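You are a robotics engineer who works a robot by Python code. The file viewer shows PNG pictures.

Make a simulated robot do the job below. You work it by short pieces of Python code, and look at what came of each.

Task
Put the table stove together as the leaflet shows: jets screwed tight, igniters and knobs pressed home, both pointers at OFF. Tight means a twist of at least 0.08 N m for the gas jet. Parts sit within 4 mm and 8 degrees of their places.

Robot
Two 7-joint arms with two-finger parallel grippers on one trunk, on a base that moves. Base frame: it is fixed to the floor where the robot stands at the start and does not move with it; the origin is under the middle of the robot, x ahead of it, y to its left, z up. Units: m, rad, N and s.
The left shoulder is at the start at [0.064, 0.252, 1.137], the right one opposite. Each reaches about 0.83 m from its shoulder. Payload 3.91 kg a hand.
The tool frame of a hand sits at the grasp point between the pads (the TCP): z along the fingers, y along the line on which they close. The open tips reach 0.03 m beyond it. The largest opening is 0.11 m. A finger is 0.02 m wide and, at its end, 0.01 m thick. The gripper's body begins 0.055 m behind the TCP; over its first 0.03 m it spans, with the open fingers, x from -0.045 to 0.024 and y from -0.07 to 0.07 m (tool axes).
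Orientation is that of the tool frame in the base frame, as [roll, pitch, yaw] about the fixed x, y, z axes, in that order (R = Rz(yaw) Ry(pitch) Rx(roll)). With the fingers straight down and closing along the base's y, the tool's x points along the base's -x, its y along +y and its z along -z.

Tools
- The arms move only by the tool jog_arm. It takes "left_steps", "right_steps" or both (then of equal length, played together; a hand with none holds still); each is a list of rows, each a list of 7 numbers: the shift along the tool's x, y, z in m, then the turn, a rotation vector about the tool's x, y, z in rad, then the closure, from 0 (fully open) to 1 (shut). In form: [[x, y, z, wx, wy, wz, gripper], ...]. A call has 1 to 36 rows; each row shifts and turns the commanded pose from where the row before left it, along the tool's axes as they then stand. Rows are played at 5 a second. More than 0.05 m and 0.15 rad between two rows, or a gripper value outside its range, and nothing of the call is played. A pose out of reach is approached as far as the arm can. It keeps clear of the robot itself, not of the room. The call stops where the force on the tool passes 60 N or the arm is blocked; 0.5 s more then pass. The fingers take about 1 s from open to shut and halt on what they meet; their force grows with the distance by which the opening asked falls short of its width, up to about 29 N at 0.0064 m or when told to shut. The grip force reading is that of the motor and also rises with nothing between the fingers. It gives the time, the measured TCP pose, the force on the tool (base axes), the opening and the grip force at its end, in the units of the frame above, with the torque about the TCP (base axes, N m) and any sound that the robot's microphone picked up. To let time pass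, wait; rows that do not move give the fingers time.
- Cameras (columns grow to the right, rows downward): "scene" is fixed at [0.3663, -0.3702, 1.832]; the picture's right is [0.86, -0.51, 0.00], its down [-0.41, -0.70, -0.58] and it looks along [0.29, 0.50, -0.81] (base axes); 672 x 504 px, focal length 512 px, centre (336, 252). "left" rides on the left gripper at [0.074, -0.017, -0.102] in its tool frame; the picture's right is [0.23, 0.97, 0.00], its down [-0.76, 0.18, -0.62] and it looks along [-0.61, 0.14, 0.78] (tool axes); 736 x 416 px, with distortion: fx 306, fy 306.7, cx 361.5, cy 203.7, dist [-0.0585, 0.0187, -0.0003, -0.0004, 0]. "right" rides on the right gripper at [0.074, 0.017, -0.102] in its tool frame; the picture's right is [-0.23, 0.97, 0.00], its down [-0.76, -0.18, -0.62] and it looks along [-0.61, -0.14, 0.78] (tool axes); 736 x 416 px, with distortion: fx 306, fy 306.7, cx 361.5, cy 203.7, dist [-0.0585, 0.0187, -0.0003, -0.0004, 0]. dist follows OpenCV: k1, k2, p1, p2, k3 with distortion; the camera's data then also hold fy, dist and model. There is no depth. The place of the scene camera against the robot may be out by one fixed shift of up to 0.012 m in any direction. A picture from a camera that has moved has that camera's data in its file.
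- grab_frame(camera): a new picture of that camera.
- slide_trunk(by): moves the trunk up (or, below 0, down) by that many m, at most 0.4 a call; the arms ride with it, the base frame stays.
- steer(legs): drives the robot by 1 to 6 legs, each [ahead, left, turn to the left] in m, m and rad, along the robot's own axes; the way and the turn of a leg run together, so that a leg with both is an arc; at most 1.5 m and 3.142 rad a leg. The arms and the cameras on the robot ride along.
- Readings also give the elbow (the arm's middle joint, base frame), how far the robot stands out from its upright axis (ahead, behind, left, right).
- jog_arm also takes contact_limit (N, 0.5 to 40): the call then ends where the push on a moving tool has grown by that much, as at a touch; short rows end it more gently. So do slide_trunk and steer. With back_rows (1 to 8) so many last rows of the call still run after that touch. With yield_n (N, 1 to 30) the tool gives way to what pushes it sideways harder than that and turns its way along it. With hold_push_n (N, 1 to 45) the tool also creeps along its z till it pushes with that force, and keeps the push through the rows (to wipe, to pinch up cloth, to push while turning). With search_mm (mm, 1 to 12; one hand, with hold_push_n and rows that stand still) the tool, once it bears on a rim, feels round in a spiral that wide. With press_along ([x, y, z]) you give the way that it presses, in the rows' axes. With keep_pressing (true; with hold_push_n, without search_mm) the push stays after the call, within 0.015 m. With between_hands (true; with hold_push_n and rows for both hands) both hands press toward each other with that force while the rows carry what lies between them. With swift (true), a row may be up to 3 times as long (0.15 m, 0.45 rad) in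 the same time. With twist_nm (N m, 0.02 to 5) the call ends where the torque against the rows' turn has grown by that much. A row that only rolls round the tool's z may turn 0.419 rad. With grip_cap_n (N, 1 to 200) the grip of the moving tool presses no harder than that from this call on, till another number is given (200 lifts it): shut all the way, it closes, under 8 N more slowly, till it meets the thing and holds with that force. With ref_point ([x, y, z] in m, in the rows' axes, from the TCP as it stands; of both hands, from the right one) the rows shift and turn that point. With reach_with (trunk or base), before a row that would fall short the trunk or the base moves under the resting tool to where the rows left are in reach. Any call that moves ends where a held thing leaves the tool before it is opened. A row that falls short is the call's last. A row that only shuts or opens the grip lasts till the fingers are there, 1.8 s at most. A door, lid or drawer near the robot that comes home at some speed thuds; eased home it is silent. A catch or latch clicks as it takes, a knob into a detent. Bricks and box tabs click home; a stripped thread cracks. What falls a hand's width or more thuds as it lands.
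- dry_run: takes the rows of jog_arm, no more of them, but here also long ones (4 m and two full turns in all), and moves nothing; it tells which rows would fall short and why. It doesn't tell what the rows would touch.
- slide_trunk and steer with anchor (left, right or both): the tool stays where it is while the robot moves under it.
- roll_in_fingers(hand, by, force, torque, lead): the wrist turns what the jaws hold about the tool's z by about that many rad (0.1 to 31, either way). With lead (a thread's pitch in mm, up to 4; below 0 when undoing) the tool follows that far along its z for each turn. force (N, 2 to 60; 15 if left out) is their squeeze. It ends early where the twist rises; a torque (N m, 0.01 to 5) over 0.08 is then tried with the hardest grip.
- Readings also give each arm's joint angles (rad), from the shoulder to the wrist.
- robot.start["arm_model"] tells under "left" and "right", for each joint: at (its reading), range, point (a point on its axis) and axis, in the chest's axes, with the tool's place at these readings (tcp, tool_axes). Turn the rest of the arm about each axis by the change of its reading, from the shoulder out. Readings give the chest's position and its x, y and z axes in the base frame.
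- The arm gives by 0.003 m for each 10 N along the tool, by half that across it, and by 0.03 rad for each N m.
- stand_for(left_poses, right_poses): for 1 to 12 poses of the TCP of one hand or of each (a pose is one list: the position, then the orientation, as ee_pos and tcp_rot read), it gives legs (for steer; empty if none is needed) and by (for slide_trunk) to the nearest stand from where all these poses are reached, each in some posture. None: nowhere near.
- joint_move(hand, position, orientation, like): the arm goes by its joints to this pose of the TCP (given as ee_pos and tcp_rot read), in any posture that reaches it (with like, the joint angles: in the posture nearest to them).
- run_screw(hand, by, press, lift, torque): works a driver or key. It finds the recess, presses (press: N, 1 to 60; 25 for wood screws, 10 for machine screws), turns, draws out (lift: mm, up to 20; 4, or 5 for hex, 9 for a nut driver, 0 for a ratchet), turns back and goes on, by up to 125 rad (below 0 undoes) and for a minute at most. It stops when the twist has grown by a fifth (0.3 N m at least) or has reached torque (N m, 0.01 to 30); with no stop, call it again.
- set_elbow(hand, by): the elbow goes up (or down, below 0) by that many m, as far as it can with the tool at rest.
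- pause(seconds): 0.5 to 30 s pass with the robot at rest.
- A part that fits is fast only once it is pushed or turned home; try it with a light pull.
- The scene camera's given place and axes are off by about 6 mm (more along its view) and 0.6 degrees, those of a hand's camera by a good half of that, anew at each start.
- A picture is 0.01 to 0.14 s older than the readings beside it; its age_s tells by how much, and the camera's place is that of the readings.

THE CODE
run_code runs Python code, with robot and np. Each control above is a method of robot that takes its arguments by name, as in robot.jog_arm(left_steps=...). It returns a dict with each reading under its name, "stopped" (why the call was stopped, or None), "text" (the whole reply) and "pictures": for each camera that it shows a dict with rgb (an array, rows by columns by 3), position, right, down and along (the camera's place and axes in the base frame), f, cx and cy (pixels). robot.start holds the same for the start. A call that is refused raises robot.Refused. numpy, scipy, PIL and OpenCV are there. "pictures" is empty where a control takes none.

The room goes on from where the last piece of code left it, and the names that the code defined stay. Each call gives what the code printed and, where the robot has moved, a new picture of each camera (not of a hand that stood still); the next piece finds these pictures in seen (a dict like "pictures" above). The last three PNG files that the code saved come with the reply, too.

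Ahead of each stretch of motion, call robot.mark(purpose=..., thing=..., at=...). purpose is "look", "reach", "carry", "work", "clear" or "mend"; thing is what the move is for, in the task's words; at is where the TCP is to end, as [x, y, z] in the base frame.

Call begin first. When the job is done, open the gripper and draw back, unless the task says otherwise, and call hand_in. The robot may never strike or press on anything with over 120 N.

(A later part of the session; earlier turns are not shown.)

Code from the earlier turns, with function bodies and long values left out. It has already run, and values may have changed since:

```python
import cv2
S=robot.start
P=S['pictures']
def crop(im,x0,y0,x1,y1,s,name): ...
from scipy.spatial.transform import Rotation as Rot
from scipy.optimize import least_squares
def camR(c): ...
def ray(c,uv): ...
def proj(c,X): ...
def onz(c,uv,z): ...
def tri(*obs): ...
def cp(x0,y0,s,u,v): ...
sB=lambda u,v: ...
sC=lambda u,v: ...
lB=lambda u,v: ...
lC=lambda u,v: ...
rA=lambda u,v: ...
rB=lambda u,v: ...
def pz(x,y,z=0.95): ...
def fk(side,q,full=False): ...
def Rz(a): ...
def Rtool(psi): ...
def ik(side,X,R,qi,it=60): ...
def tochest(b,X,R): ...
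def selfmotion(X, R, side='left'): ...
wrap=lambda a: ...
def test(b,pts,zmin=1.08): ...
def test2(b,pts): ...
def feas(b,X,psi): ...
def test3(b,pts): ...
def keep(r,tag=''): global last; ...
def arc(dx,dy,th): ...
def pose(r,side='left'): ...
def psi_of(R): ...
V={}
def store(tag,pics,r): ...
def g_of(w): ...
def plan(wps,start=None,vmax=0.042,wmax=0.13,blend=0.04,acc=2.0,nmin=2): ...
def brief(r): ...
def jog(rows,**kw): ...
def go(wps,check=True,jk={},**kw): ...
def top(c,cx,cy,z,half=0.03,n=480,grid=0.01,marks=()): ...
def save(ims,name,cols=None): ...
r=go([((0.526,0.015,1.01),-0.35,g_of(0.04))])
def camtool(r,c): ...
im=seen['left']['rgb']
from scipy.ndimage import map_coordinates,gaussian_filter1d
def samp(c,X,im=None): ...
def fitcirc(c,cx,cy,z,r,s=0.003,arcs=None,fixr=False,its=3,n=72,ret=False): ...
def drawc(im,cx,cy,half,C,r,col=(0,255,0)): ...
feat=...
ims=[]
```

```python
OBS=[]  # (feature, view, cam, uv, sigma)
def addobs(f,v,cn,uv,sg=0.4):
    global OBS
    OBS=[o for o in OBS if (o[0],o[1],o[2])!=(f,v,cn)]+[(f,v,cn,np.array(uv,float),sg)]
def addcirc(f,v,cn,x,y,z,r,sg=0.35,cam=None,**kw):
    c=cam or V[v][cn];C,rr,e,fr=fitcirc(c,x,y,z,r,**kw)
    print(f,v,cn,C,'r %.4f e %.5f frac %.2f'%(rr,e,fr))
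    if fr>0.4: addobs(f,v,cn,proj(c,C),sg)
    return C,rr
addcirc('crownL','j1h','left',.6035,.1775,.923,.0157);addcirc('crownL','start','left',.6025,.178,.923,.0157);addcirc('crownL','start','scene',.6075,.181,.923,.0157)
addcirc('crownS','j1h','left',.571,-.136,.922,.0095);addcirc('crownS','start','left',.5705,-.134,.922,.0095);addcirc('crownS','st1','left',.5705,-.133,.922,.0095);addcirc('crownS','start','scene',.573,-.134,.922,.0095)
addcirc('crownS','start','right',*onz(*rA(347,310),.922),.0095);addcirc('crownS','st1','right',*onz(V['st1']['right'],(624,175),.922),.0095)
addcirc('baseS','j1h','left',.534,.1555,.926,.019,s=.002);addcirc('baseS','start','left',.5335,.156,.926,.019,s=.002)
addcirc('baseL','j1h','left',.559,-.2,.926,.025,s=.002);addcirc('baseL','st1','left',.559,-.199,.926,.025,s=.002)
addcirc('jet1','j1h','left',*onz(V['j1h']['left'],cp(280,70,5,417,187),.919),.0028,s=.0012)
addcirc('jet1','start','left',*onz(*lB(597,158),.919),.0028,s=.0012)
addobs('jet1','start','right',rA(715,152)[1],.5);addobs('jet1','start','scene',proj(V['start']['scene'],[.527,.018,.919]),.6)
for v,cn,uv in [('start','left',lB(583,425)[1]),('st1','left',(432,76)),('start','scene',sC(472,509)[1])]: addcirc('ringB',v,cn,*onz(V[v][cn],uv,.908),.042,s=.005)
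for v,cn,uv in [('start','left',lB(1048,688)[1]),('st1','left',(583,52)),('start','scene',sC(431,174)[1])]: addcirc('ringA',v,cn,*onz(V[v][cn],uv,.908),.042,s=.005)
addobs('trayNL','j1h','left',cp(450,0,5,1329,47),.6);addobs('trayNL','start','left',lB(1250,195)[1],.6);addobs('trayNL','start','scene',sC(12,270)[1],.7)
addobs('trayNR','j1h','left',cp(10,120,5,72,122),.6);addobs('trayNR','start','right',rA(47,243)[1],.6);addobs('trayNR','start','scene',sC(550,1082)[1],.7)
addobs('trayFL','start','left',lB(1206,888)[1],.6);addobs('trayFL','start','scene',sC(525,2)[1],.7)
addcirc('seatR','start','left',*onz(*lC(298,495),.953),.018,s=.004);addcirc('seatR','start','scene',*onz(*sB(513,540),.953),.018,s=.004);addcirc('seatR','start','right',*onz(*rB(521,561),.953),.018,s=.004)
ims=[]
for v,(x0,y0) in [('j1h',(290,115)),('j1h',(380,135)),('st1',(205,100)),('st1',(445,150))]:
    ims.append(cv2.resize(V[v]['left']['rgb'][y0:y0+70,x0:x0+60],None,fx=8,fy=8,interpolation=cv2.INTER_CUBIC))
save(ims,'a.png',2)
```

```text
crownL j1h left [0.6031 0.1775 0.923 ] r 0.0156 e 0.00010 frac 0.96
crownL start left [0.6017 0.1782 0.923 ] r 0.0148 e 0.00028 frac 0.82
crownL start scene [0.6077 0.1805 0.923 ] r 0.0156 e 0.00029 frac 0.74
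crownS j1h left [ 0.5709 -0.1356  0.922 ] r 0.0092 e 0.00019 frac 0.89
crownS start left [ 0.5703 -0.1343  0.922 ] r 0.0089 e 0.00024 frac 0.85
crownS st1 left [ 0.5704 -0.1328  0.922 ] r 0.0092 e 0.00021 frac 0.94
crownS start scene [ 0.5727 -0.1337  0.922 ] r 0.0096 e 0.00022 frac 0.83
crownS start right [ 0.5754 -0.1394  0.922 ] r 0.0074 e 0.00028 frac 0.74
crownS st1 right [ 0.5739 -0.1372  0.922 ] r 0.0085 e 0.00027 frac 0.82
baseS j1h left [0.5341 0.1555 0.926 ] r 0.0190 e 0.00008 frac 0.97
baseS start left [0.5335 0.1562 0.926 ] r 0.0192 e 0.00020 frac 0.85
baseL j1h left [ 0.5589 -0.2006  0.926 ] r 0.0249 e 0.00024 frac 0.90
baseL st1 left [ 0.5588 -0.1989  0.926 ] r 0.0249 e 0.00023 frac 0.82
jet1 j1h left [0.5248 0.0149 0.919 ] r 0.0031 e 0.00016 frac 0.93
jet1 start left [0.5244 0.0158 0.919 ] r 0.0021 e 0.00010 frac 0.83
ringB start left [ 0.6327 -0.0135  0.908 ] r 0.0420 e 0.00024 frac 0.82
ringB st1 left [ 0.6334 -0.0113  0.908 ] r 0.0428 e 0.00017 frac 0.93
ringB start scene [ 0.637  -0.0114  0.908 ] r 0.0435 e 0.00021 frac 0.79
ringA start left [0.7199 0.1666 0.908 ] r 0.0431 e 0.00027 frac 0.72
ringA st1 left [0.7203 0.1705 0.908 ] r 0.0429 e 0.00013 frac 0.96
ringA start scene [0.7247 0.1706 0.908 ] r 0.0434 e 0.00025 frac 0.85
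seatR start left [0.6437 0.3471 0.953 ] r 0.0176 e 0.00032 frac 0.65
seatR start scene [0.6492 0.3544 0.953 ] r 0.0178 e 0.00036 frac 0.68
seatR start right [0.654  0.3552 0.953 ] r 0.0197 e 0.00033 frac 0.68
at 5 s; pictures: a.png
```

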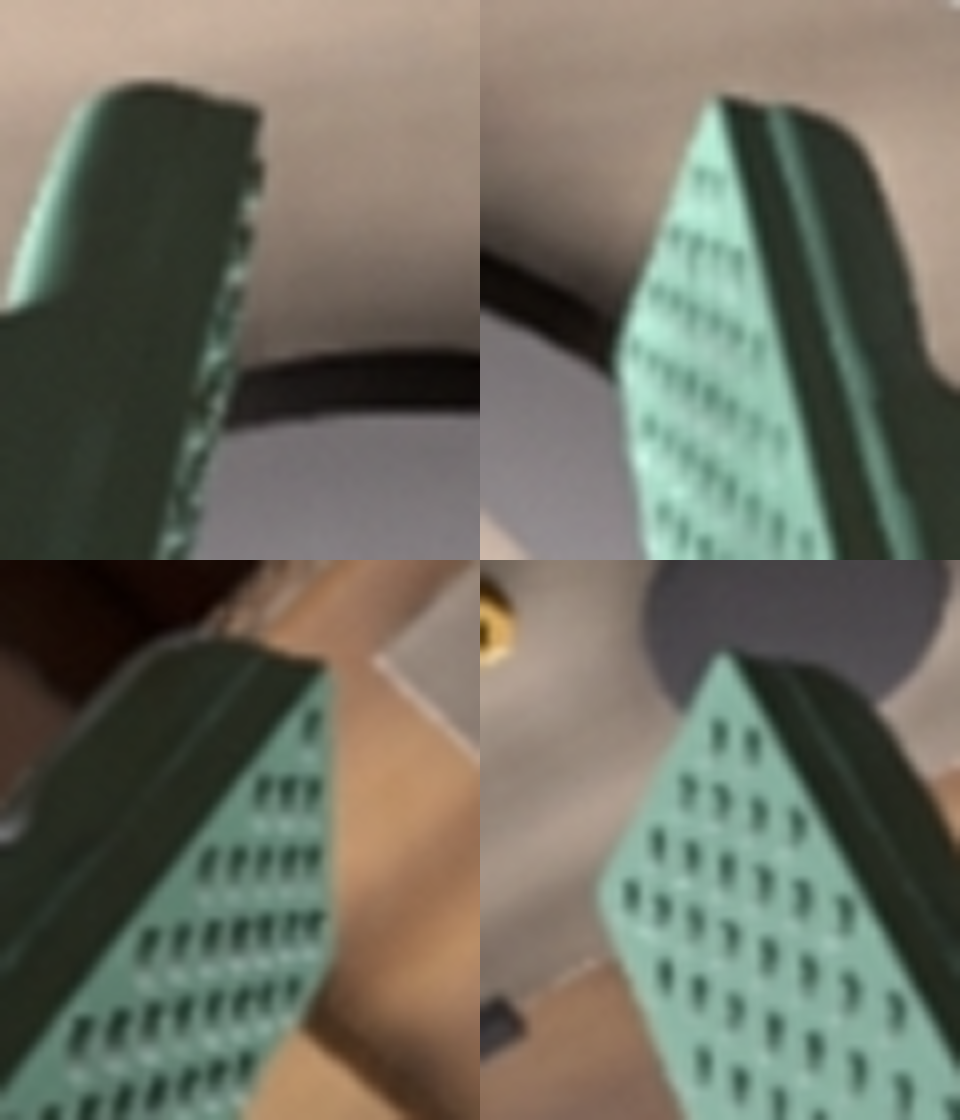

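```python
FING=[(.0401,1,-1,cp(290,115,8,262,108)),(.0401,1,1,cp(380,135,8,236,92)),(.0401,-1,1,cp(380,135,8,134,350)),
(.11,1,-1,cp(205,100,8,332,102)),(.11,-1,-1,cp(205,100,8,338,390)),(.11,1,1,cp(445,150,8,244,88)),(.11,-1,1,cp(445,150,8,117,337))]
def nominal_mount():
    ts=[];rs=[]
    for v in V:
        if 'left' in V[v]:
            p,R=V[v]['pose'];c=V[v]['left'];ts.append(R.T@(c['position']-p));rs.append(R.T@camR(c).T)
    return np.mean(ts,0),Rot.from_matrix(rs).mean().as_matrix(),np.std(ts,0)
def adj(c,d):
    """shift and turn a camera in its own axes"""
    Rc=camR(c).T;o=dict(c);o['position']=np.array(c['position'])+Rc@d[:3]
    Rn=Rc@cv2.Rodrigues(np.array(d[3:6],float))[0];o['right'],o['down'],o['along']=Rn.T;return o
CAL={'left':np.zeros(6),'right':np.zeros(6),'scene':np.zeros(6)};DV={};PT={};FG=np.array([.01,.03,0])
ZOBS=[]
def toolcam(d=None):
    t,R,_=nominal_mount();c=dict(V['start']['left']);c['position']=t;c['right'],c['down'],c['along']=R.T
    return adj(c,CAL['left'] if d is None else d)
def bundle(verbose=True,sp=0.0005,sr=0.0015):
    global FG
    cnt={}
    for o in OBS: cnt[o[0]]=cnt.get(o[0],0)+1
    ob=[o for o in OBS if cnt[o[0]]>1];fs=sorted({o[0] for o in ob});vs=sorted({(o[1],o[2]) for o in ob if o[2]!='scene'})
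    X0=[PT[f] if f in PT else tri(*[(V[o[1]][o[2]],o[3]) for o in ob if o[0]==f])[0] for f in fs]
    x0=np.r_[CAL['left'],CAL['right'],CAL['scene'],FG,np.ravel([DV.get(v,np.zeros(6)) for v in vs]),np.ravel(X0)]
    tc0=toolcam(np.zeros(6));grp={}
    for o in ob: grp.setdefault((o[1],o[2]),[]).append(o)
    grp={k:(np.array([fs.index(o[0]) for o in g]),np.array([o[3] for o in g]),np.array([o[4] for o in g])) for k,g in grp.items()}
    def un(x): return {'left':x[:6],'right':x[6:12],'scene':x[12:18]},x[18:21],x[21:21+6*len(vs)].reshape(-1,6),x[21+6*len(vs):].reshape(-1,3)
    def res(x,show=False):
        cal,fg,dv,X=un(x);e=[]
        for (v,cn),(ii,uv,sg) in grp.items():
            c=adj(V[v][cn],cal[cn]+(dv[vs.index((v,cn))] if cn!='scene' else 0))
            d=proj(c,X[ii])-uv;e.append((d/sg[:,None]).ravel())
            if show:
                for i,dd,s_ in zip(ii,d,sg):
                    if np.linalg.norm(dd)>2.5*s_:print('  big',fs[i],v,cn,dd)
        tc=adj(tc0,cal['left'])
        d=np.array([proj(tc,[sx*fg[0],sy*(w/2+fg[2]),fg[1]])-uv for w,sx,sy,uv in FING]);e.append(d.ravel()/0.7)
        if show: print('finger res',d.round(1).tolist())
        e+=[cal['left']/np.r_[[.003]*3,[.006]*3],cal['right']/np.r_[[.003]*3,[.006]*3],cal['scene']/np.r_[[.008]*3,[.01]*3],(fg-[.01,.03,0])/[.002,.001,.0005],(dv/np.r_[[sp]*3,[sr]*3]).ravel()]
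        return np.concatenate(e)
    so=least_squares(res,x0,loss='soft_l1',f_scale=2,x_scale=1e-3)
    cal,FG,dv,X=un(so.x);CAL.update(cal);DV.update(dict(zip(vs,dv)));PT.update(dict(zip(fs,X)))
    if verbose:
        res(so.x,True);sd=np.sqrt(np.diag(np.linalg.inv(so.jac.T@so.jac)))
        print('cost',so.cost,'n',len(so.fun),len(so.x));print(CAL,FG);print('sd left',sd[:6],'cam in tool',toolcam()['position'])
        for f,x,s in zip(fs,X,un(sd)[3]): print(f,x,s)
        for v,d in zip(vs,dv): print(v,d)
def cam(v,cn='left'): return adj(V[v][cn],CAL[cn]+DV.get((v,cn),0))
bundle()
```

```text
finger res [[0.7, -0.1], [-0.6, 0.1], [0.5, 0.1], [0.2, -0.3], [-0.6, 0.6], [-0.1, 0.2], [-0.0, -0.7]]
cost 8.673375304735885 n 133 84
{'left': array([ 0.0007,  0.0006, -0.0005, -0.0036, -0.0039, -0.0004]), 'right': array([ 0.0028, -0.0002,  0.0016,  0.0023, -0.0005, -0.0007]), 'scene': array([ 0.0007,  0.0005,  0.0033, -0.0024, -0.0028, -0.006 ])} [0.0096 0.0299 0.0006]
sd left [0.0004 0.0007 0.0011 0.0029 0.0025 0.0018] cam in tool [ 0.0729 -0.0165 -0.1016]
baseL [ 0.5598 -0.2017  0.9268] [0.0012 0.0014 0.002 ]
baseS [0.5351 0.1554 0.9268] [0.0009 0.0007 0.0016]
crownL [0.604  0.1772 0.924 ] [0.0011 0.0008 0.0016]
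crownS [ 0.5712 -0.1354  0.924 ] [0.0011 0.0009 0.0018]
jet1 [0.5254 0.015  0.9206] [0.0009 0.0006 0.0018]
ringA [0.7192 0.1659 0.9126] [0.0015 0.001  0.002 ]
ringB [ 0.6336 -0.0139  0.9111] [0.0012 0.0009 0.0019]
seatR [0.6417 0.3453 0.9597] [0.0017 0.0011 0.0022]
trayFL [0.831  0.2454 0.9062] [0.0029 0.0015 0.0032]
trayNL [0.4947 0.2247 0.9083] [0.001  0.0009 0.0018]
trayNR [ 0.5251 -0.2523  0.9064] [0.0012 0.0016 0.0021]
('j1h', 'left') [ 0.0002 -0.0001  0.0001  0.0001  0.0003  0.0006]
('st1', 'left') [-0.0002  0.0002 -0.     -0.0006 -0.0005 -0.0005]
('st1', 'right') [ 0.0001 -0.     -0.0001  0.0001  0.0004 -0.    ]
('start', 'left') [ 0.     -0.0001 -0.0001  0.0002  0.0001  0.0001]
('start', 'right') [ 0.      0.      0.0001  0.0001 -0.0004 -0.    ]
at 5 s; pictures: none, as the robot has not moved
```

```python
def hexfit(c,X,af=0.014):
    best=[]
    for a in np.radians(np.arange(-30,30,1.0)):
        sc=0
        th=a+np.pi/2+np.arange(6)*np.pi/3
        n=np.stack([np.cos(th),np.sin(th),0*th],1);t=np.stack([-np.sin(th),np.cos(th),0*th],1)
        s=np.linspace(-.0033,.0033,9)
        A=X+n[:,None]*(af/2-.0005)+t[:,None]*s[None,:,None];B=A+n[:,None]*.001
        best.append(np.linalg.norm(samp(c,A)-samp(c,B),axis=2).mean())
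    return np.radians(np.arange(-30,30,1.0))[int(np.argmax(best))]
print(hexfit(cam('j1h'),PT['jet1']))
save(top(cam('j1h'),*PT['jet1'],.015,600,.005),'a.png')
```

```text
-0.4363323129985824
at 5 s; pictures: a.png
```

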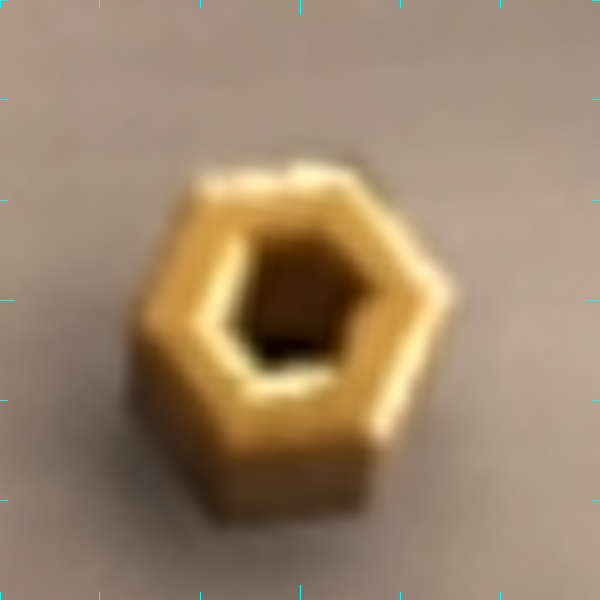

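```python
def snap(tag):
    f=robot.grab_frame(camera='left');store(tag,{'left':f['pictures']['left']},last);return V[tag]
robot.mark(purpose='reach',thing='gas jet',at=[0.5254,0.015,0.942])
r=go([((0.5254,0.015,0.9425),-0.436,g_of(0.028))],vmax=0.025)
snap('j1g');crop(V['j1g']['left']['rgb'],280,90,540,230,5,'a.png')
```

```text
t 6.1 p [0.5256 0.0155 0.9427] psi -0.433 tilt [0.003 0.001] F [-0.4, 0.2, 0.1] T [-0.03, 0.02, 0.01] w 0.028 gf 0.0 stop: None
    ["left joints allow a turn about the tool's z of: [4.363, -1.745]"]
at 6 s; pictures: scene, left, a.png
```

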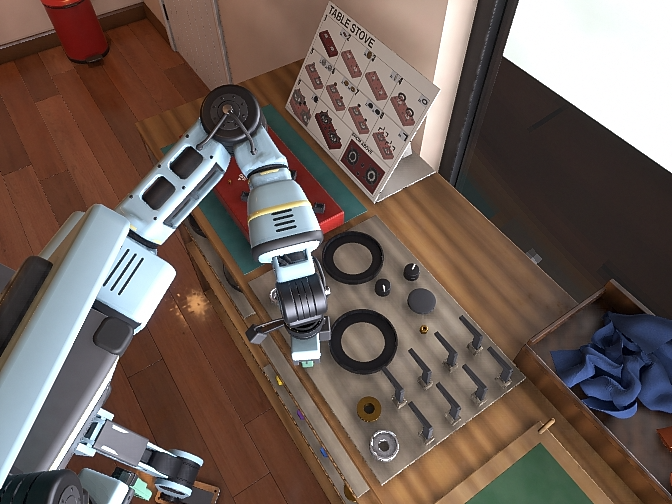

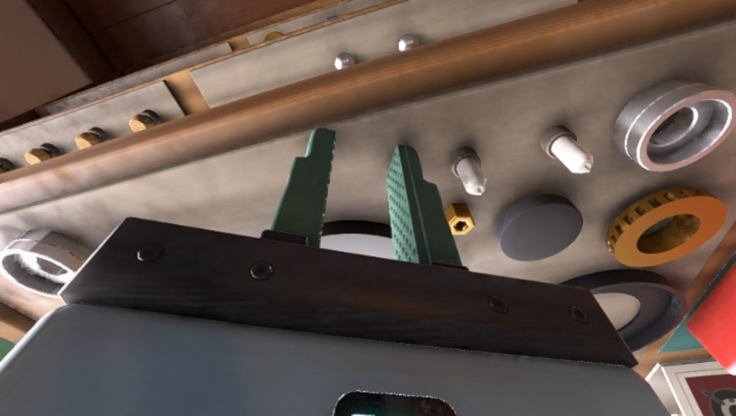

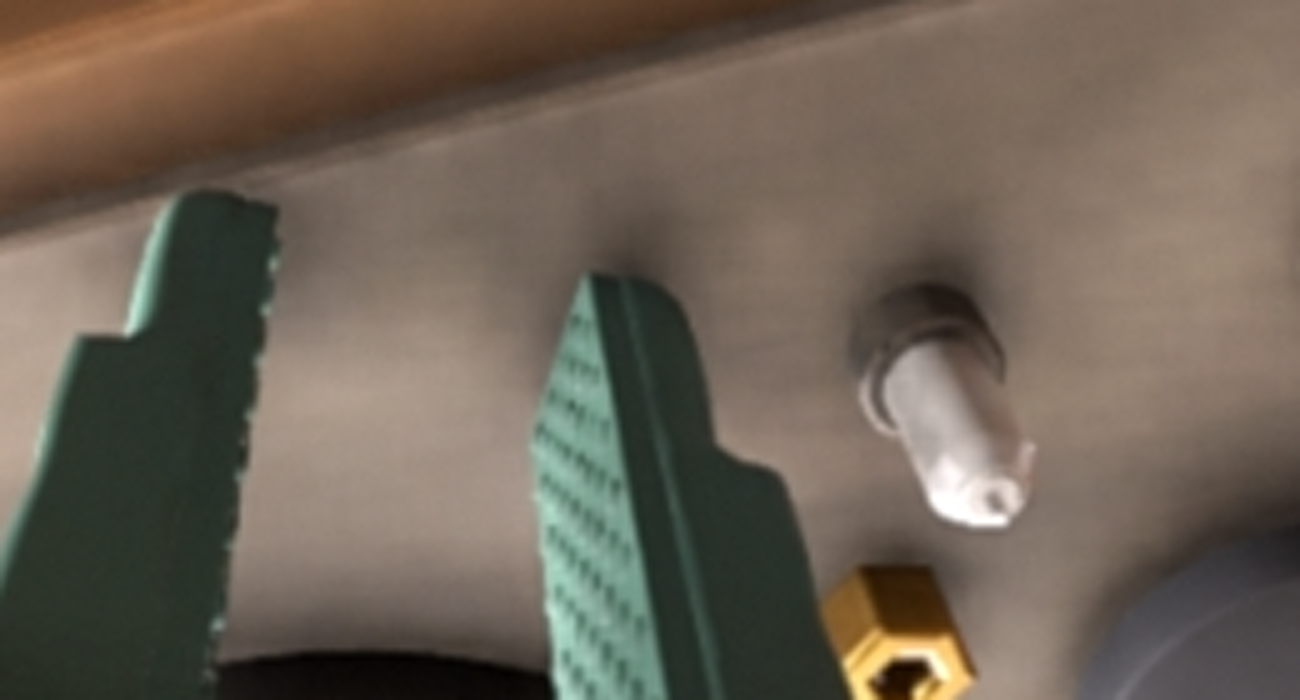

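```python
c=cam('j1g')
J=onz(c,(461,226),.9206);print(J)
save([top(c,*J,.04,600),top(cam('j1h'),*J,.04,600)],'a.png')
addcirc('crownL','j1g','left',*PT['crownL'],.0157,cam=c);addcirc('baseS','j1g','left',*PT['baseS'],.019,s=.002,cam=c)
f=robot.grab_frame(camera='scene')['pictures']['scene']
crop(f['rgb'],245,215,530,490,4,'b.png')
crop(c['rgb'],410,120,610,280,6,'c.png')
```

```text
[0.5753 0.0608 0.9206]
crownL j1g left [0.6041 0.1777 0.924 ] r 0.0157 e 0.00008 frac 0.97
baseS j1g left [0.5349 0.1559 0.9268] r 0.0190 e 0.00008 frac 0.88
at 6 s; pictures: a.png, b.png, c.png
```

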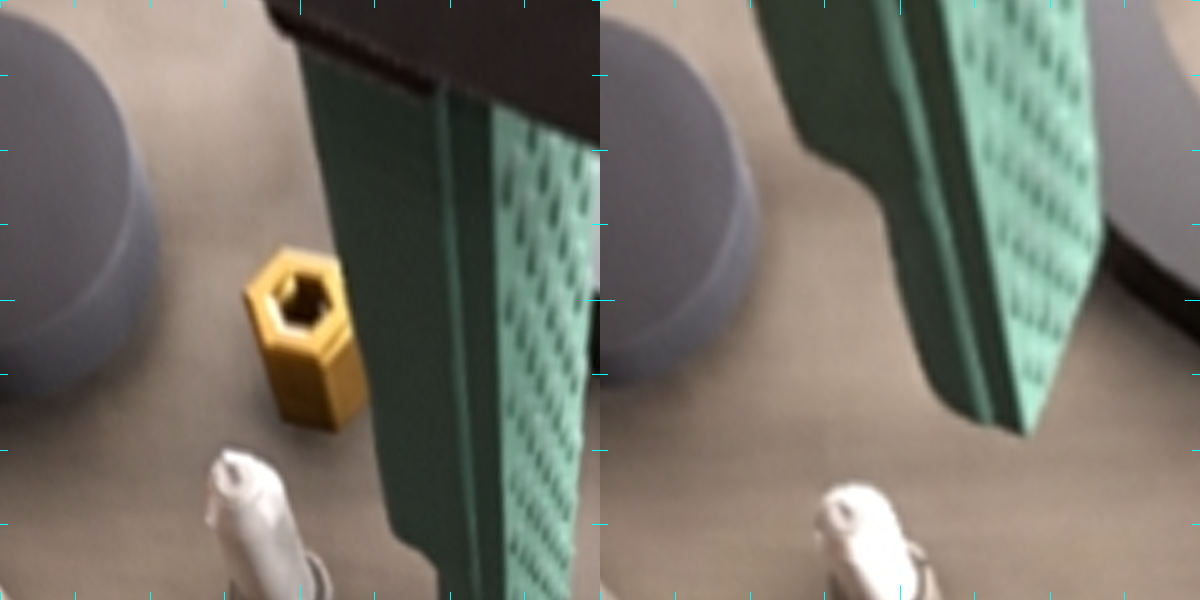

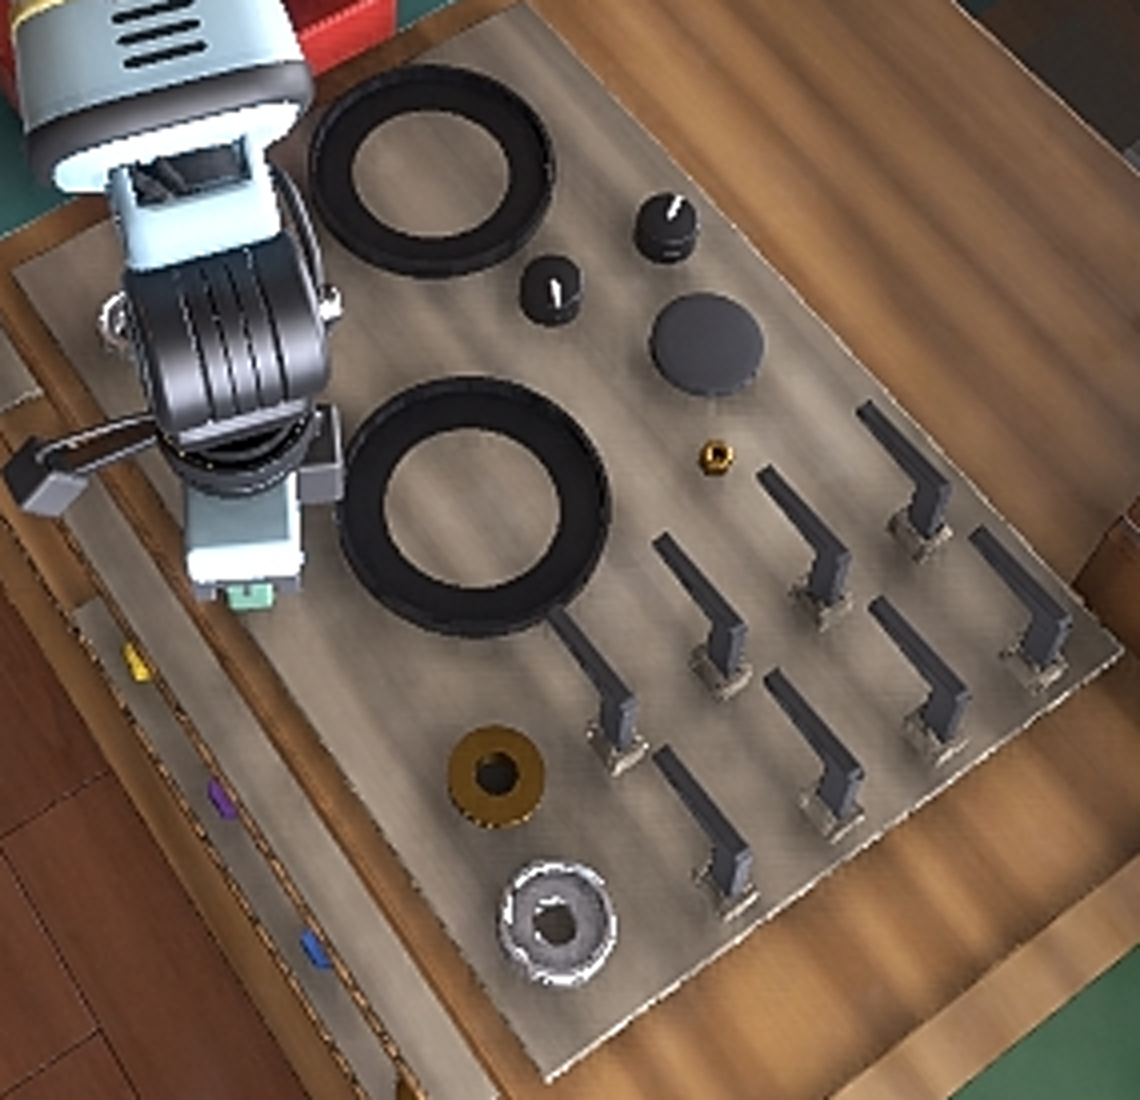

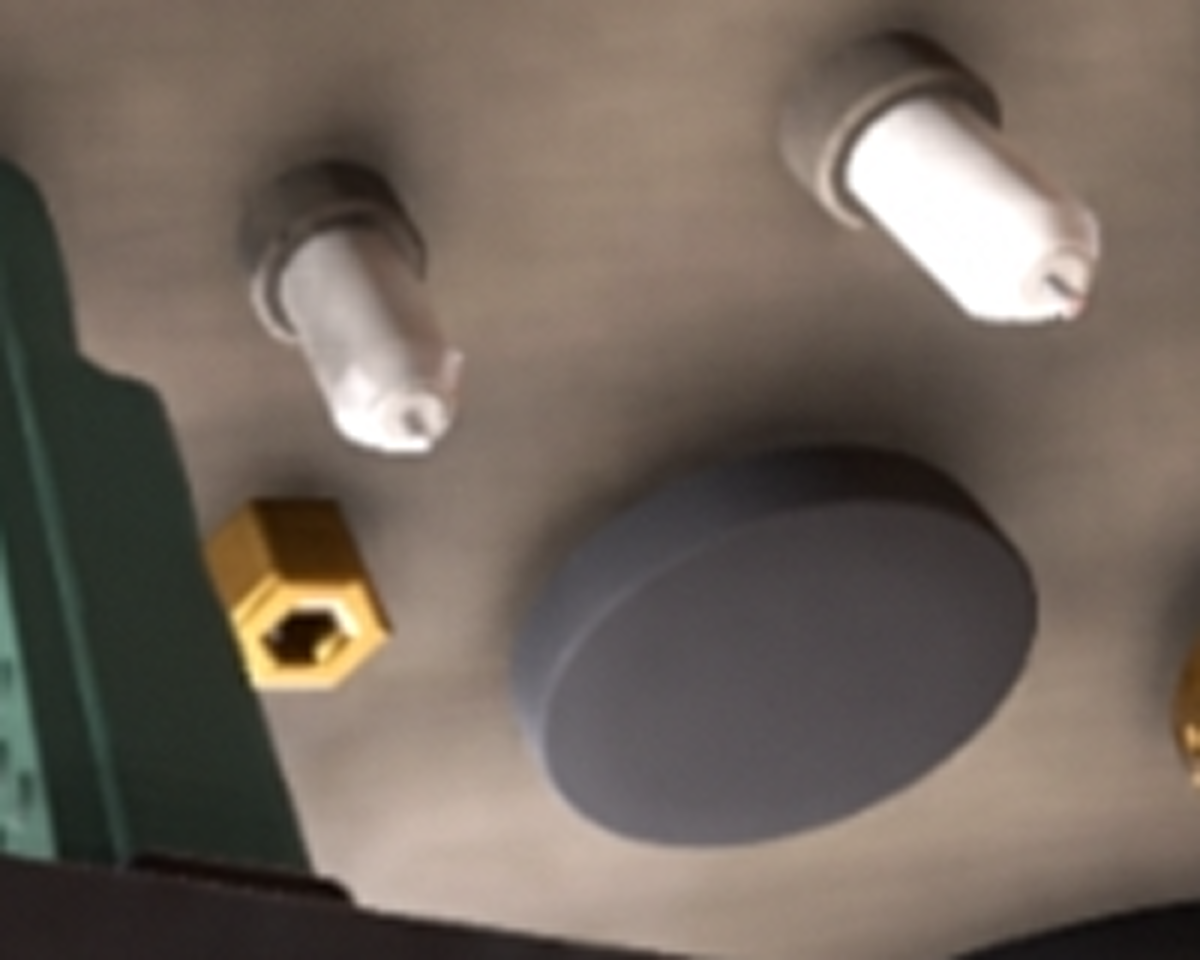

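```python
addobs('ign2tip','j1g','left',cp(410,120,6,414,417),.5);addobs('ign2tip','j1h','left',cp(280,70,5,824,297),.5)
addobs('ign1tip','j1g','left',cp(410,120,6,1053,279),.5);addobs('ign1tip','j1h','left',cp(280,70,5,1194,243),.5)
for v in ['j1g','j1h']:
    c=cam(v);addcirc('capS',v,'left',*onz(c,proj(cam('j1h'),[.588,.104,.92]) if v=='j1h' else cp(410,120,6,790,672),.92),.023,cam=c,s=.002)
FING+=[(.028,1,-1,cp(280,90,5,277,205)),(.028,1,1,cp(280,90,5,590,272)),(.028,-1,1,cp(280,90,5,531,435))]
bundle()
c=cam('j1g')
C,rr,e,fr=fitcirc(c,*onz(c,(461,226),PT['jet1'][2]),.0031,s=.0012);print(C,rr,e,fr,hexfit(c,C,.0135))
J1=C
```

```text
capS j1g left [0.5924 0.1065 0.92  ] r 0.0229 e 0.00013 frac 0.93
capS j1h left [0.5892 0.1041 0.92  ] r 0.0246 e 0.00056 frac 0.49
finger res [[0.3, -0.2], [-0.2, 0.3], [0.8, 0.3], [0.1, -0.3], [-0.7, 0.7], [-0.1, 0.3], [-0.1, -0.6], [0.5, -0.0], [-0.8, -0.3], [0.1, -0.2]]
cost 11.808510431972497 n 161 99
{'left': array([ 0.0007,  0.0009, -0.0011, -0.0031, -0.0034, -0.0007]), 'right': array([ 0.0029, -0.0002,  0.0012,  0.002 , -0.0001, -0.001 ]), 'scene': array([ 0.0006,  0.0003,  0.0034, -0.0022, -0.0032, -0.0062])} [0.0096 0.03   0.0009]
sd left [0.0004 0.0007 0.001  0.0025 0.0023 0.0018] cam in tool [ 0.0733 -0.0167 -0.1022]
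baseL [ 0.5595 -0.2013  0.9275] [0.0011 0.0013 0.0019]
baseS [0.5346 0.1556 0.9276] [0.0007 0.0006 0.0014]
capS [0.5826 0.1012 0.9291] [0.0014 0.0008 0.0018]
crownL [0.6035 0.1774 0.9248] [0.0009 0.0007 0.0014]
crownS [ 0.5709 -0.135   0.9247] [0.001  0.0008 0.0017]
ign1tip [0.5372 0.1107 0.9349] [0.0012 0.001  0.0019]
ign2tip [0.5381 0.0645 0.9376] [0.0013 0.0006 0.0021]
jet1 [0.525  0.0153 0.9213] [0.0008 0.0005 0.0016]
ringA [0.7187 0.1663 0.9133] [0.0014 0.0009 0.0019]
ringB [ 0.6332 -0.0136  0.9118] [0.0011 0.0008 0.0018]
seatR [0.6412 0.3455 0.9604] [0.0016 0.001  0.0021]
trayFL [0.8304 0.2457 0.9069] [0.0028 0.0015 0.0031]
trayNL [0.4942 0.2249 0.9092] [0.0008 0.0009 0.0016]
trayNR [ 0.5248 -0.2518  0.9071] [0.0011 0.0015 0.002 ]
('j1g', 'left') [-0.0001  0.0001  0.0001 -0.0001 -0.0004  0.0001]
('j1h', 'left') [ 0.0003 -0.0001 -0.      0.0002  0.0006  0.0005]
('st1', 'left') [-0.0002  0.0001  0.     -0.0005 -0.0005 -0.0006]
('st1', 'right') [ 0.0001 -0.     -0.0001  0.0001  0.0004 -0.0001]
('start', 'left') [ 0.     -0.0001 -0.0001  0.0002  0.0002  0.0002]
('start', 'right') [ 0.      0.      0.0001  0.     -0.0004 -0.    ]
[0.575  0.0603 0.9213] 0.0031821529959045903 0.00010712173699583237 0.7777777777777778 0.3665191429188092
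at 6 s; pictures: none, as the robot has not moved
```

```python
c=cam('j1h');addcirc('capS','j1h','left',.5905,.1048,.92,.023,cam=c,s=.0012,fixr=True,arcs=[(-30,150)])
del PT['capS'];bundle(False);print(PT['capS'])
robot.mark(purpose='mend',thing='gas jet',at=[0.575,0.0603,0.962])
r=go([((0.527,0.016,0.99),-0.35,None),((0.575,0.0603,0.99),0.3665,g_of(0.021)),((0.575,0.0603,0.963),0.3665,None)],blend=0.02)
snap('j1h2');c=cam('j1h2')
C,rr,e,fr=fitcirc(c,*J1,.0031,s=.0015);print(C,rr,e,fr,hexfit(c,C,.0135))
crop(c['rgb'],260,70,520,230,5,'a.png')
```

```text
capS j1h left [0.5911 0.106  0.92  ] r 0.0230 e 0.00011 frac 0.94
[0.5878 0.1041 0.9245]
t 8.3 p [0.5764 0.0598 0.9621] psi 0.364 tilt [0.001 0.002] F [-0.3, -0.6, -0.4] T [-0.05, 0.02, 0.01] w 0.0211 gf 0.0 stop: None
    ["left joints allow a turn about the tool's z of: [4.887, -1.396]"]
[0.5736 0.0593 0.9213] 0.0031809175077616683 0.00014796124324741099 1.0 0.3141592653589793
at 8 s; pictures: scene, left, a.png
```

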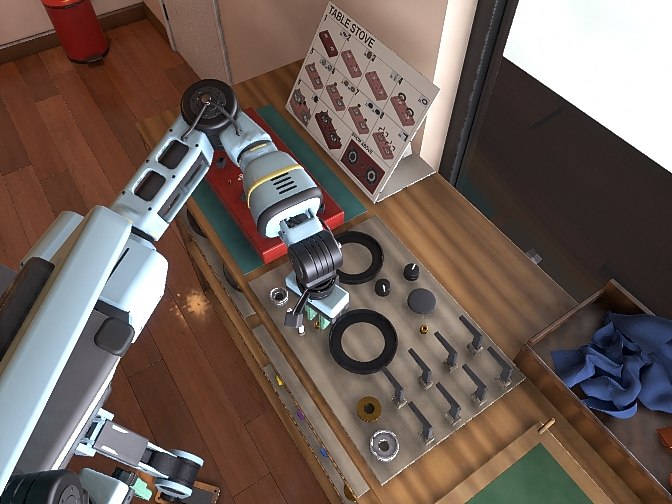

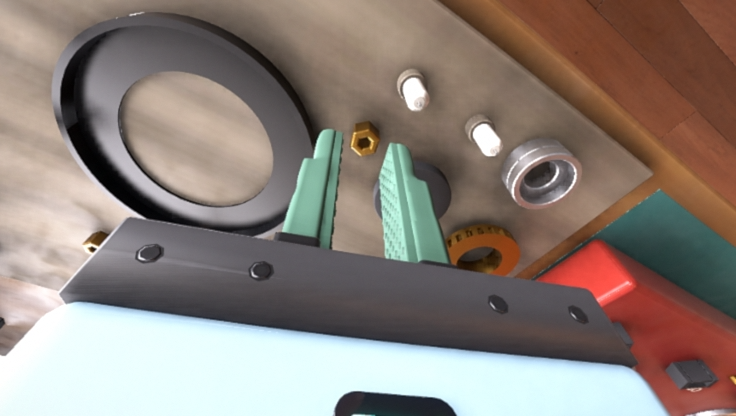

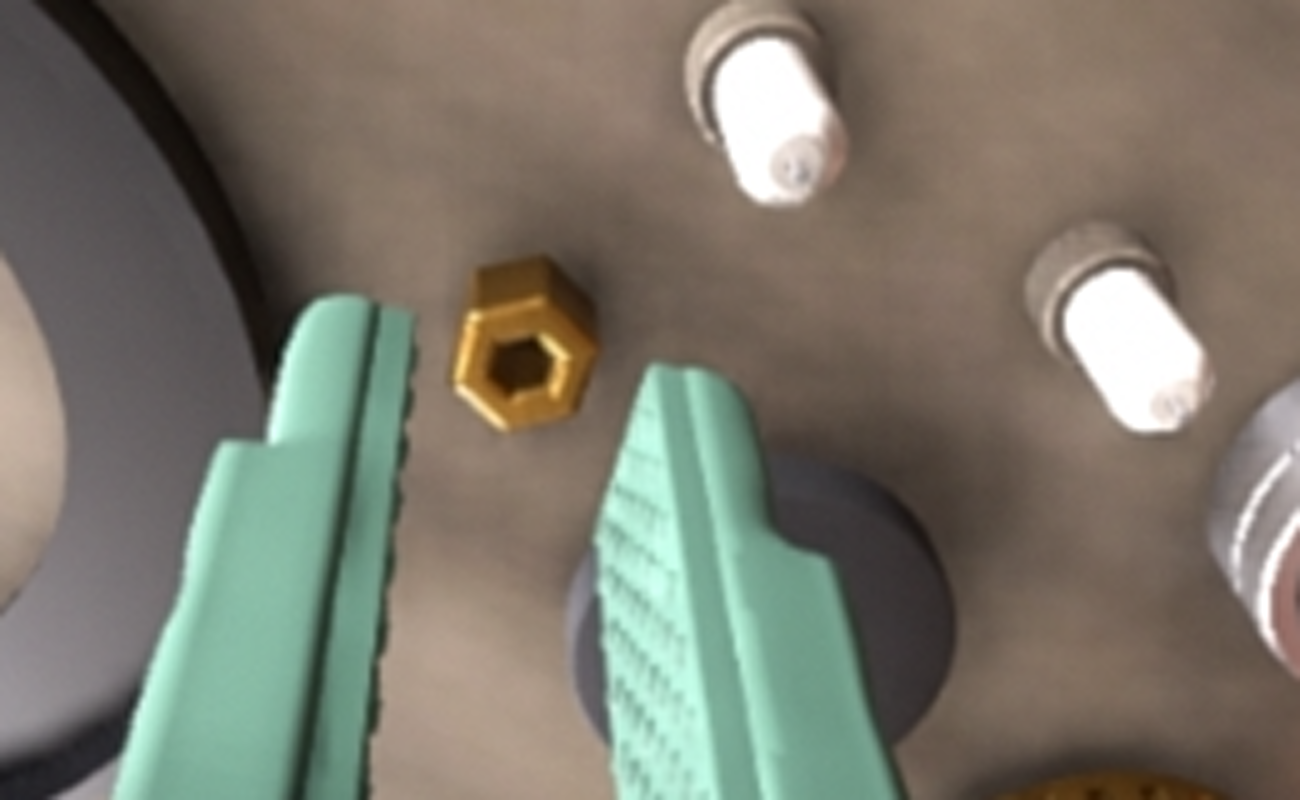

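```python
v='j1h2';c=cam(v)
addcirc('jet1b',v,'left',*C,.0031,s=.0012,cam=c);addcirc('jet1b','j1g','left',*J1,.0031,s=.0012,cam=cam('j1g'))
addcirc('baseS',v,'left',*PT['baseS'],.019,s=.002,cam=c);addcirc('ringB',v,'left',*PT['ringB'],.043,s=.003,cam=c)
addobs('ign2tip',v,'left',cp(260,70,5,796,166),.5);addobs('ign1tip',v,'left',cp(260,70,5,1171,406),.5)
addobs('trayNL',v,'left',(653,174),.8)
FING+=[(.0211,1,-1,cp(260,70,5,417,313)),(.0211,1,1,cp(260,70,5,655,362)),(.0211,-1,1,cp(260,70,5,595,525))]
bundle()
print(camtool(last,V[v]['left']))
print(fitcirc(cam(v),*PT['ringB'][:2],.92,.068,s=.005))
save(top(cam(v),*PT['ringB'][:2],.92,.08,800),'a.png')
```

```text
jet1b j1h2 left [0.5736 0.0593 0.9213] r 0.0032 e 0.00014 frac 1.00
jet1b j1g left [0.575  0.0604 0.9213] r 0.0032 e 0.00012 frac 0.78
baseS j1h2 left [0.534  0.1558 0.9277] r 0.0183 e 0.00012 frac 0.82
ringB j1h2 left [ 0.633  -0.0147  0.912 ] r 0.0427 e 0.00014 frac 0.99
finger res [[0.4, -0.2], [-0.3, 0.2], [0.8, 0.2], [0.1, -0.3], [-0.7, 0.6], [0.1, 0.3], [0.1, -0.7], [0.6, -0.0], [-0.8, -0.4], [0.1, -0.3], [-0.1, -0.1], [-0.8, 0.1], [0.8, 0.4]]
cost 17.749672524498862 n 187 108
{'left': array([ 0.0007,  0.0013, -0.0004, -0.0017, -0.0037, -0.0007]), 'right': array([ 0.0029,  0.    ,  0.0015,  0.0021, -0.0002, -0.001 ]), 'scene': array([ 0.0009,  0.0004,  0.0039, -0.0024, -0.0032, -0.0061])} [0.0096 0.0299 0.0008]
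sd left [0.0004 0.0007 0.001  0.0022 0.0022 0.0017] cam in tool [ 0.0729 -0.0165 -0.1021]
baseL [ 0.5597 -0.2014  0.9274] [0.001  0.0012 0.0018]
baseS [0.5348 0.1552 0.9276] [0.0006 0.0005 0.0012]
capS [0.5882 0.1038 0.9241] [0.0013 0.0008 0.0017]
crownL [0.6038 0.177  0.9245] [0.0007 0.0006 0.0013]
crownS [ 0.5711 -0.1352  0.9246] [0.0009 0.0007 0.0016]
ign1tip [0.5367 0.1096 0.9357] [0.0006 0.0006 0.0014]
ign2tip [0.5389 0.0643 0.9367] [0.0006 0.0004 0.0014]
jet1 [0.5254 0.015  0.9211] [0.0007 0.0004 0.0016]
jet1b [0.5737 0.0595 0.9225] [0.0008 0.0004 0.0014]
ringA [0.7189 0.1659 0.913 ] [0.0012 0.0008 0.0018]
ringB [ 0.6334 -0.0138  0.9118] [0.001  0.0005 0.0016]
seatR [0.6414 0.3451 0.9603] [0.0015 0.001  0.002 ]
trayFL [0.8305 0.2453 0.9065] [0.0027 0.0014 0.003 ]
trayNL [0.4947 0.2248 0.9087] [0.0007 0.0008 0.0014]
trayNR [ 0.5251 -0.252   0.907 ] [0.001  0.0014 0.0019]
('j1g', 'left') [-0.0003 -0.     -0.0002  0.0004 -0.0002  0.0005]
('j1h', 'left') [ 0.0001 -0.0001 -0.0002  0.0002  0.0004  0.0005]
('j1h2', 'left') [ 0.0002  0.0001  0.0008  0.     -0.0002 -0.0005]
('st1', 'left') [-0.0002  0.0002  0.     -0.0008 -0.0004 -0.0005]
('st1', 'right') [ 0.0001 -0.     -0.0001  0.0001  0.0006 -0.    ]
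('start', 'left') [-0.0001 -0.     -0.0001 -0.0001 -0.0002  0.0001]
('start', 'right') [-0.      0.      0.0001  0.     -0.0006 -0.    ]
(array([ 0.0753, -0.0175, -0.1018]), array([-0.5661, -0.4512,  1.2883]))
(array([ 0.6313, -0.0141,  0.92  ]), 0.06482748220820764, 0.0004334558483683401, 0.5138888888888888)
at 8 s; pictures: a.png
```

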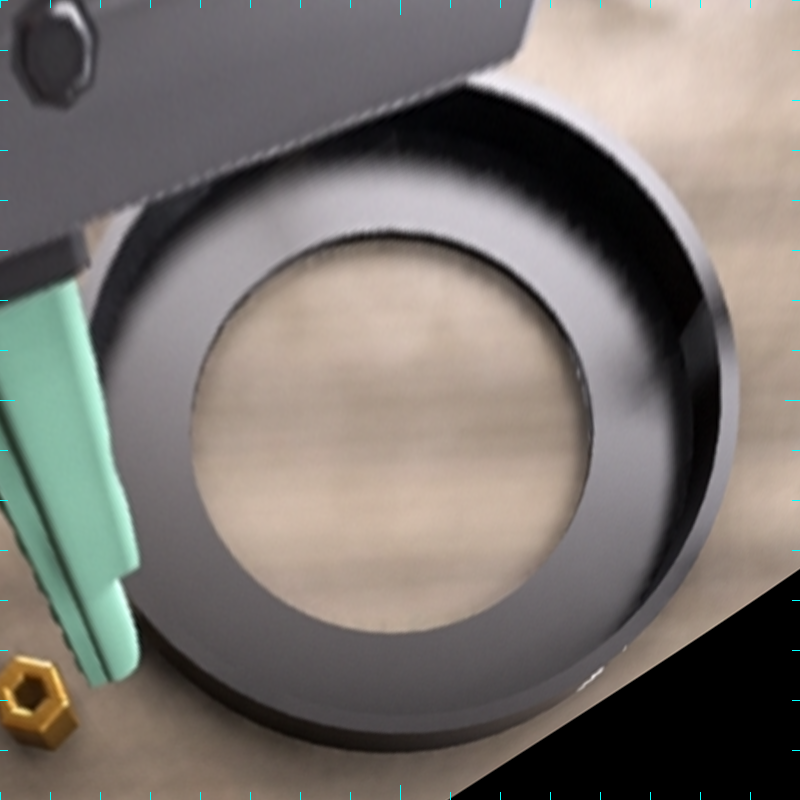

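```python
def tcp_from(c):
    tc=toolcam();R=camR(c).T@camR(tc);u,s,vt=np.linalg.svd(R);R=u@vt
    return c['position']-R@tc['position'],R
def here(v): return tcp_from(cam(v))
print(here('j1h2')[0],psi_of(here('j1h2')[1]))
J=PT['jet1b']
robot.mark(purpose='reach',thing='gas jet',at=[J[0],J[1],0.9435])
r=go([((J[0],J[1],0.955),0.33,None),((J[0],J[1],0.9435),0.33,None)],start=here('j1h2'),vmax=0.01,jk=dict(contact_limit=5))
snap('j1g2');c=cam('j1g2');print(here('j1g2')[0])
C,rr,e,fr=fitcirc(c,*J,.0031,s=.0015);print(C,rr,e,fr,hexfit(c,C,.0135))
crop(c['rgb'],260,70,520,230,5,'a.png')
```

```text
[0.5752 0.0595 0.9623] 0.363333016301235
t 9.6 p [0.5744 0.0589 0.9434] psi 0.329 tilt [-0.001  0.001] F [-0.1, -0.5, -0.2] T [-0.01, 0.01, -0.02] w 0.0211 gf 0.1 stop: None
    ["left joints allow a turn about the tool's z of: [4.887, -1.047]"]
[0.5738 0.0596 0.9432]
[0.5741 0.0597 0.9225] 0.003388356157171838 0.0001068513380427104 0.9583333333333334 -0.4537856055185257
at 10 s; pictures: scene, left, a.png
```

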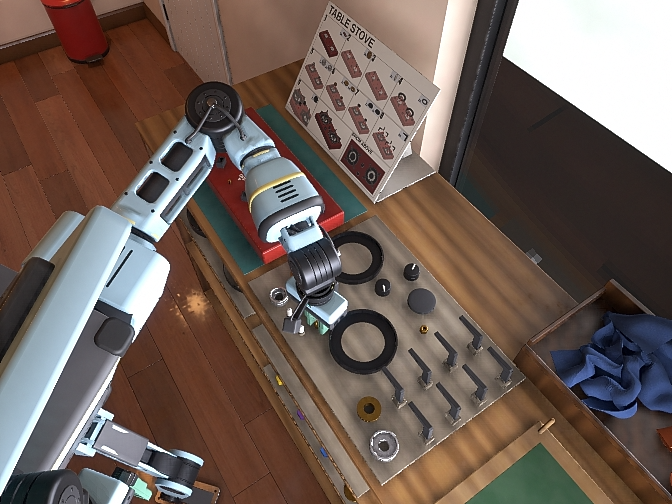

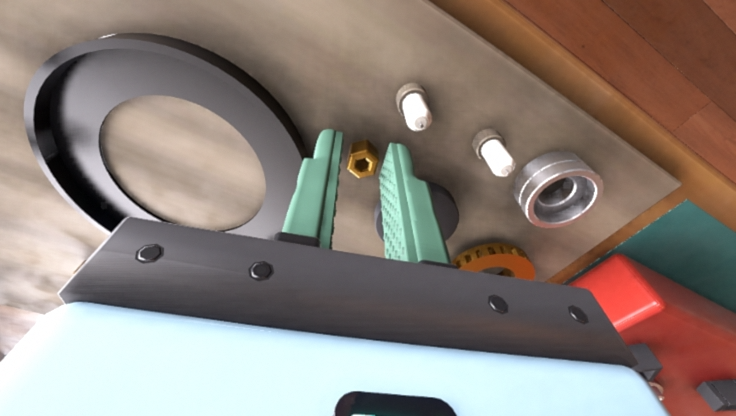

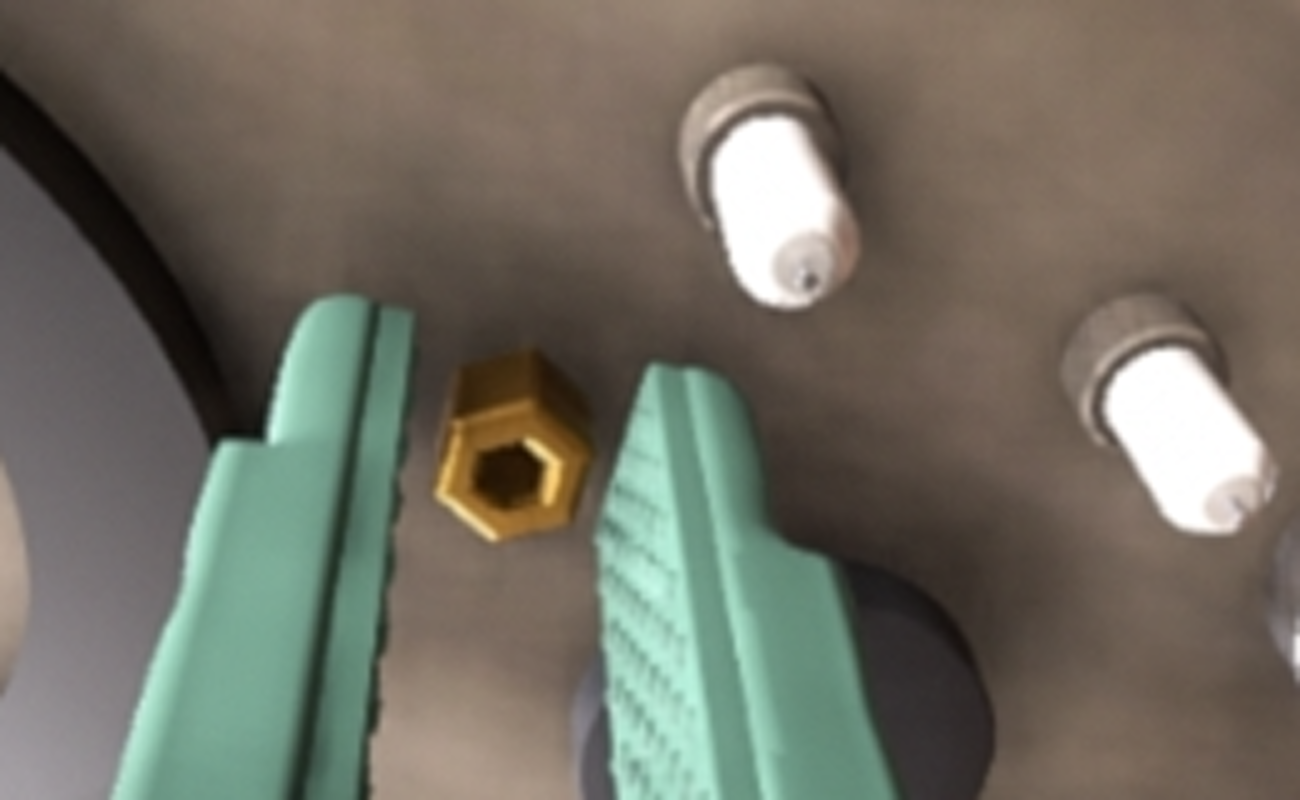

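```python
def grip(g,n=1,**kw): return jog([[0,0,0,0,0,0,g]]*n,**kw)
addcirc('jet1b','j1g2','left',*C,.0032,s=.0012,cam=c)
addobs('ign2tip','j1g2','left',cp(260,70,5,804,268),.5);addobs('ign1tip','j1g2','left',cp(260,70,5,1235,502),.5)
r=grip(1.0)
snap('j1c')
assert 0.008<r['left_gripper_width']<0.016
robot.mark(purpose='carry',thing='gas jet',at=[0.641,0.345,1.05])
p=here('j1c')[0]
r=go([((p[0],p[1],1.03),0.33,None),((0.641,0.345,1.05),0.0,None)],start=here('j1c'))
snap('sR1')
crop(V['sR1']['left']['rgb'],240,0,520,230,5,'a.png')
```

```text
jet1b j1g2 left [0.5741 0.0597 0.9225] r 0.0034 e 0.00011 frac 0.99
t 10.6 p [0.5741 0.059  0.9434] psi 0.327 tilt [-0.003 -0.006] F [0.2, 0.6, 0.6] T [-0.03, 0.0, -0.04] w 0.0154 gf 28.9 stop: None
    ["left joints allow a turn about the tool's z of: [4.887, -1.047]"]
t 14.1 p [0.6391 0.3462 1.05  ] psi 0.008 tilt [ 0.004 -0.001] F [-0.2, 0.8, 0.7] T [-0.02, 0.0, -0.02] w 0.0154 gf 29.3 stop: None
    ["left joints allow a turn about the tool's z of: [3.665, -2.269]"]
at 14 s; pictures: scene, left, a.png
```

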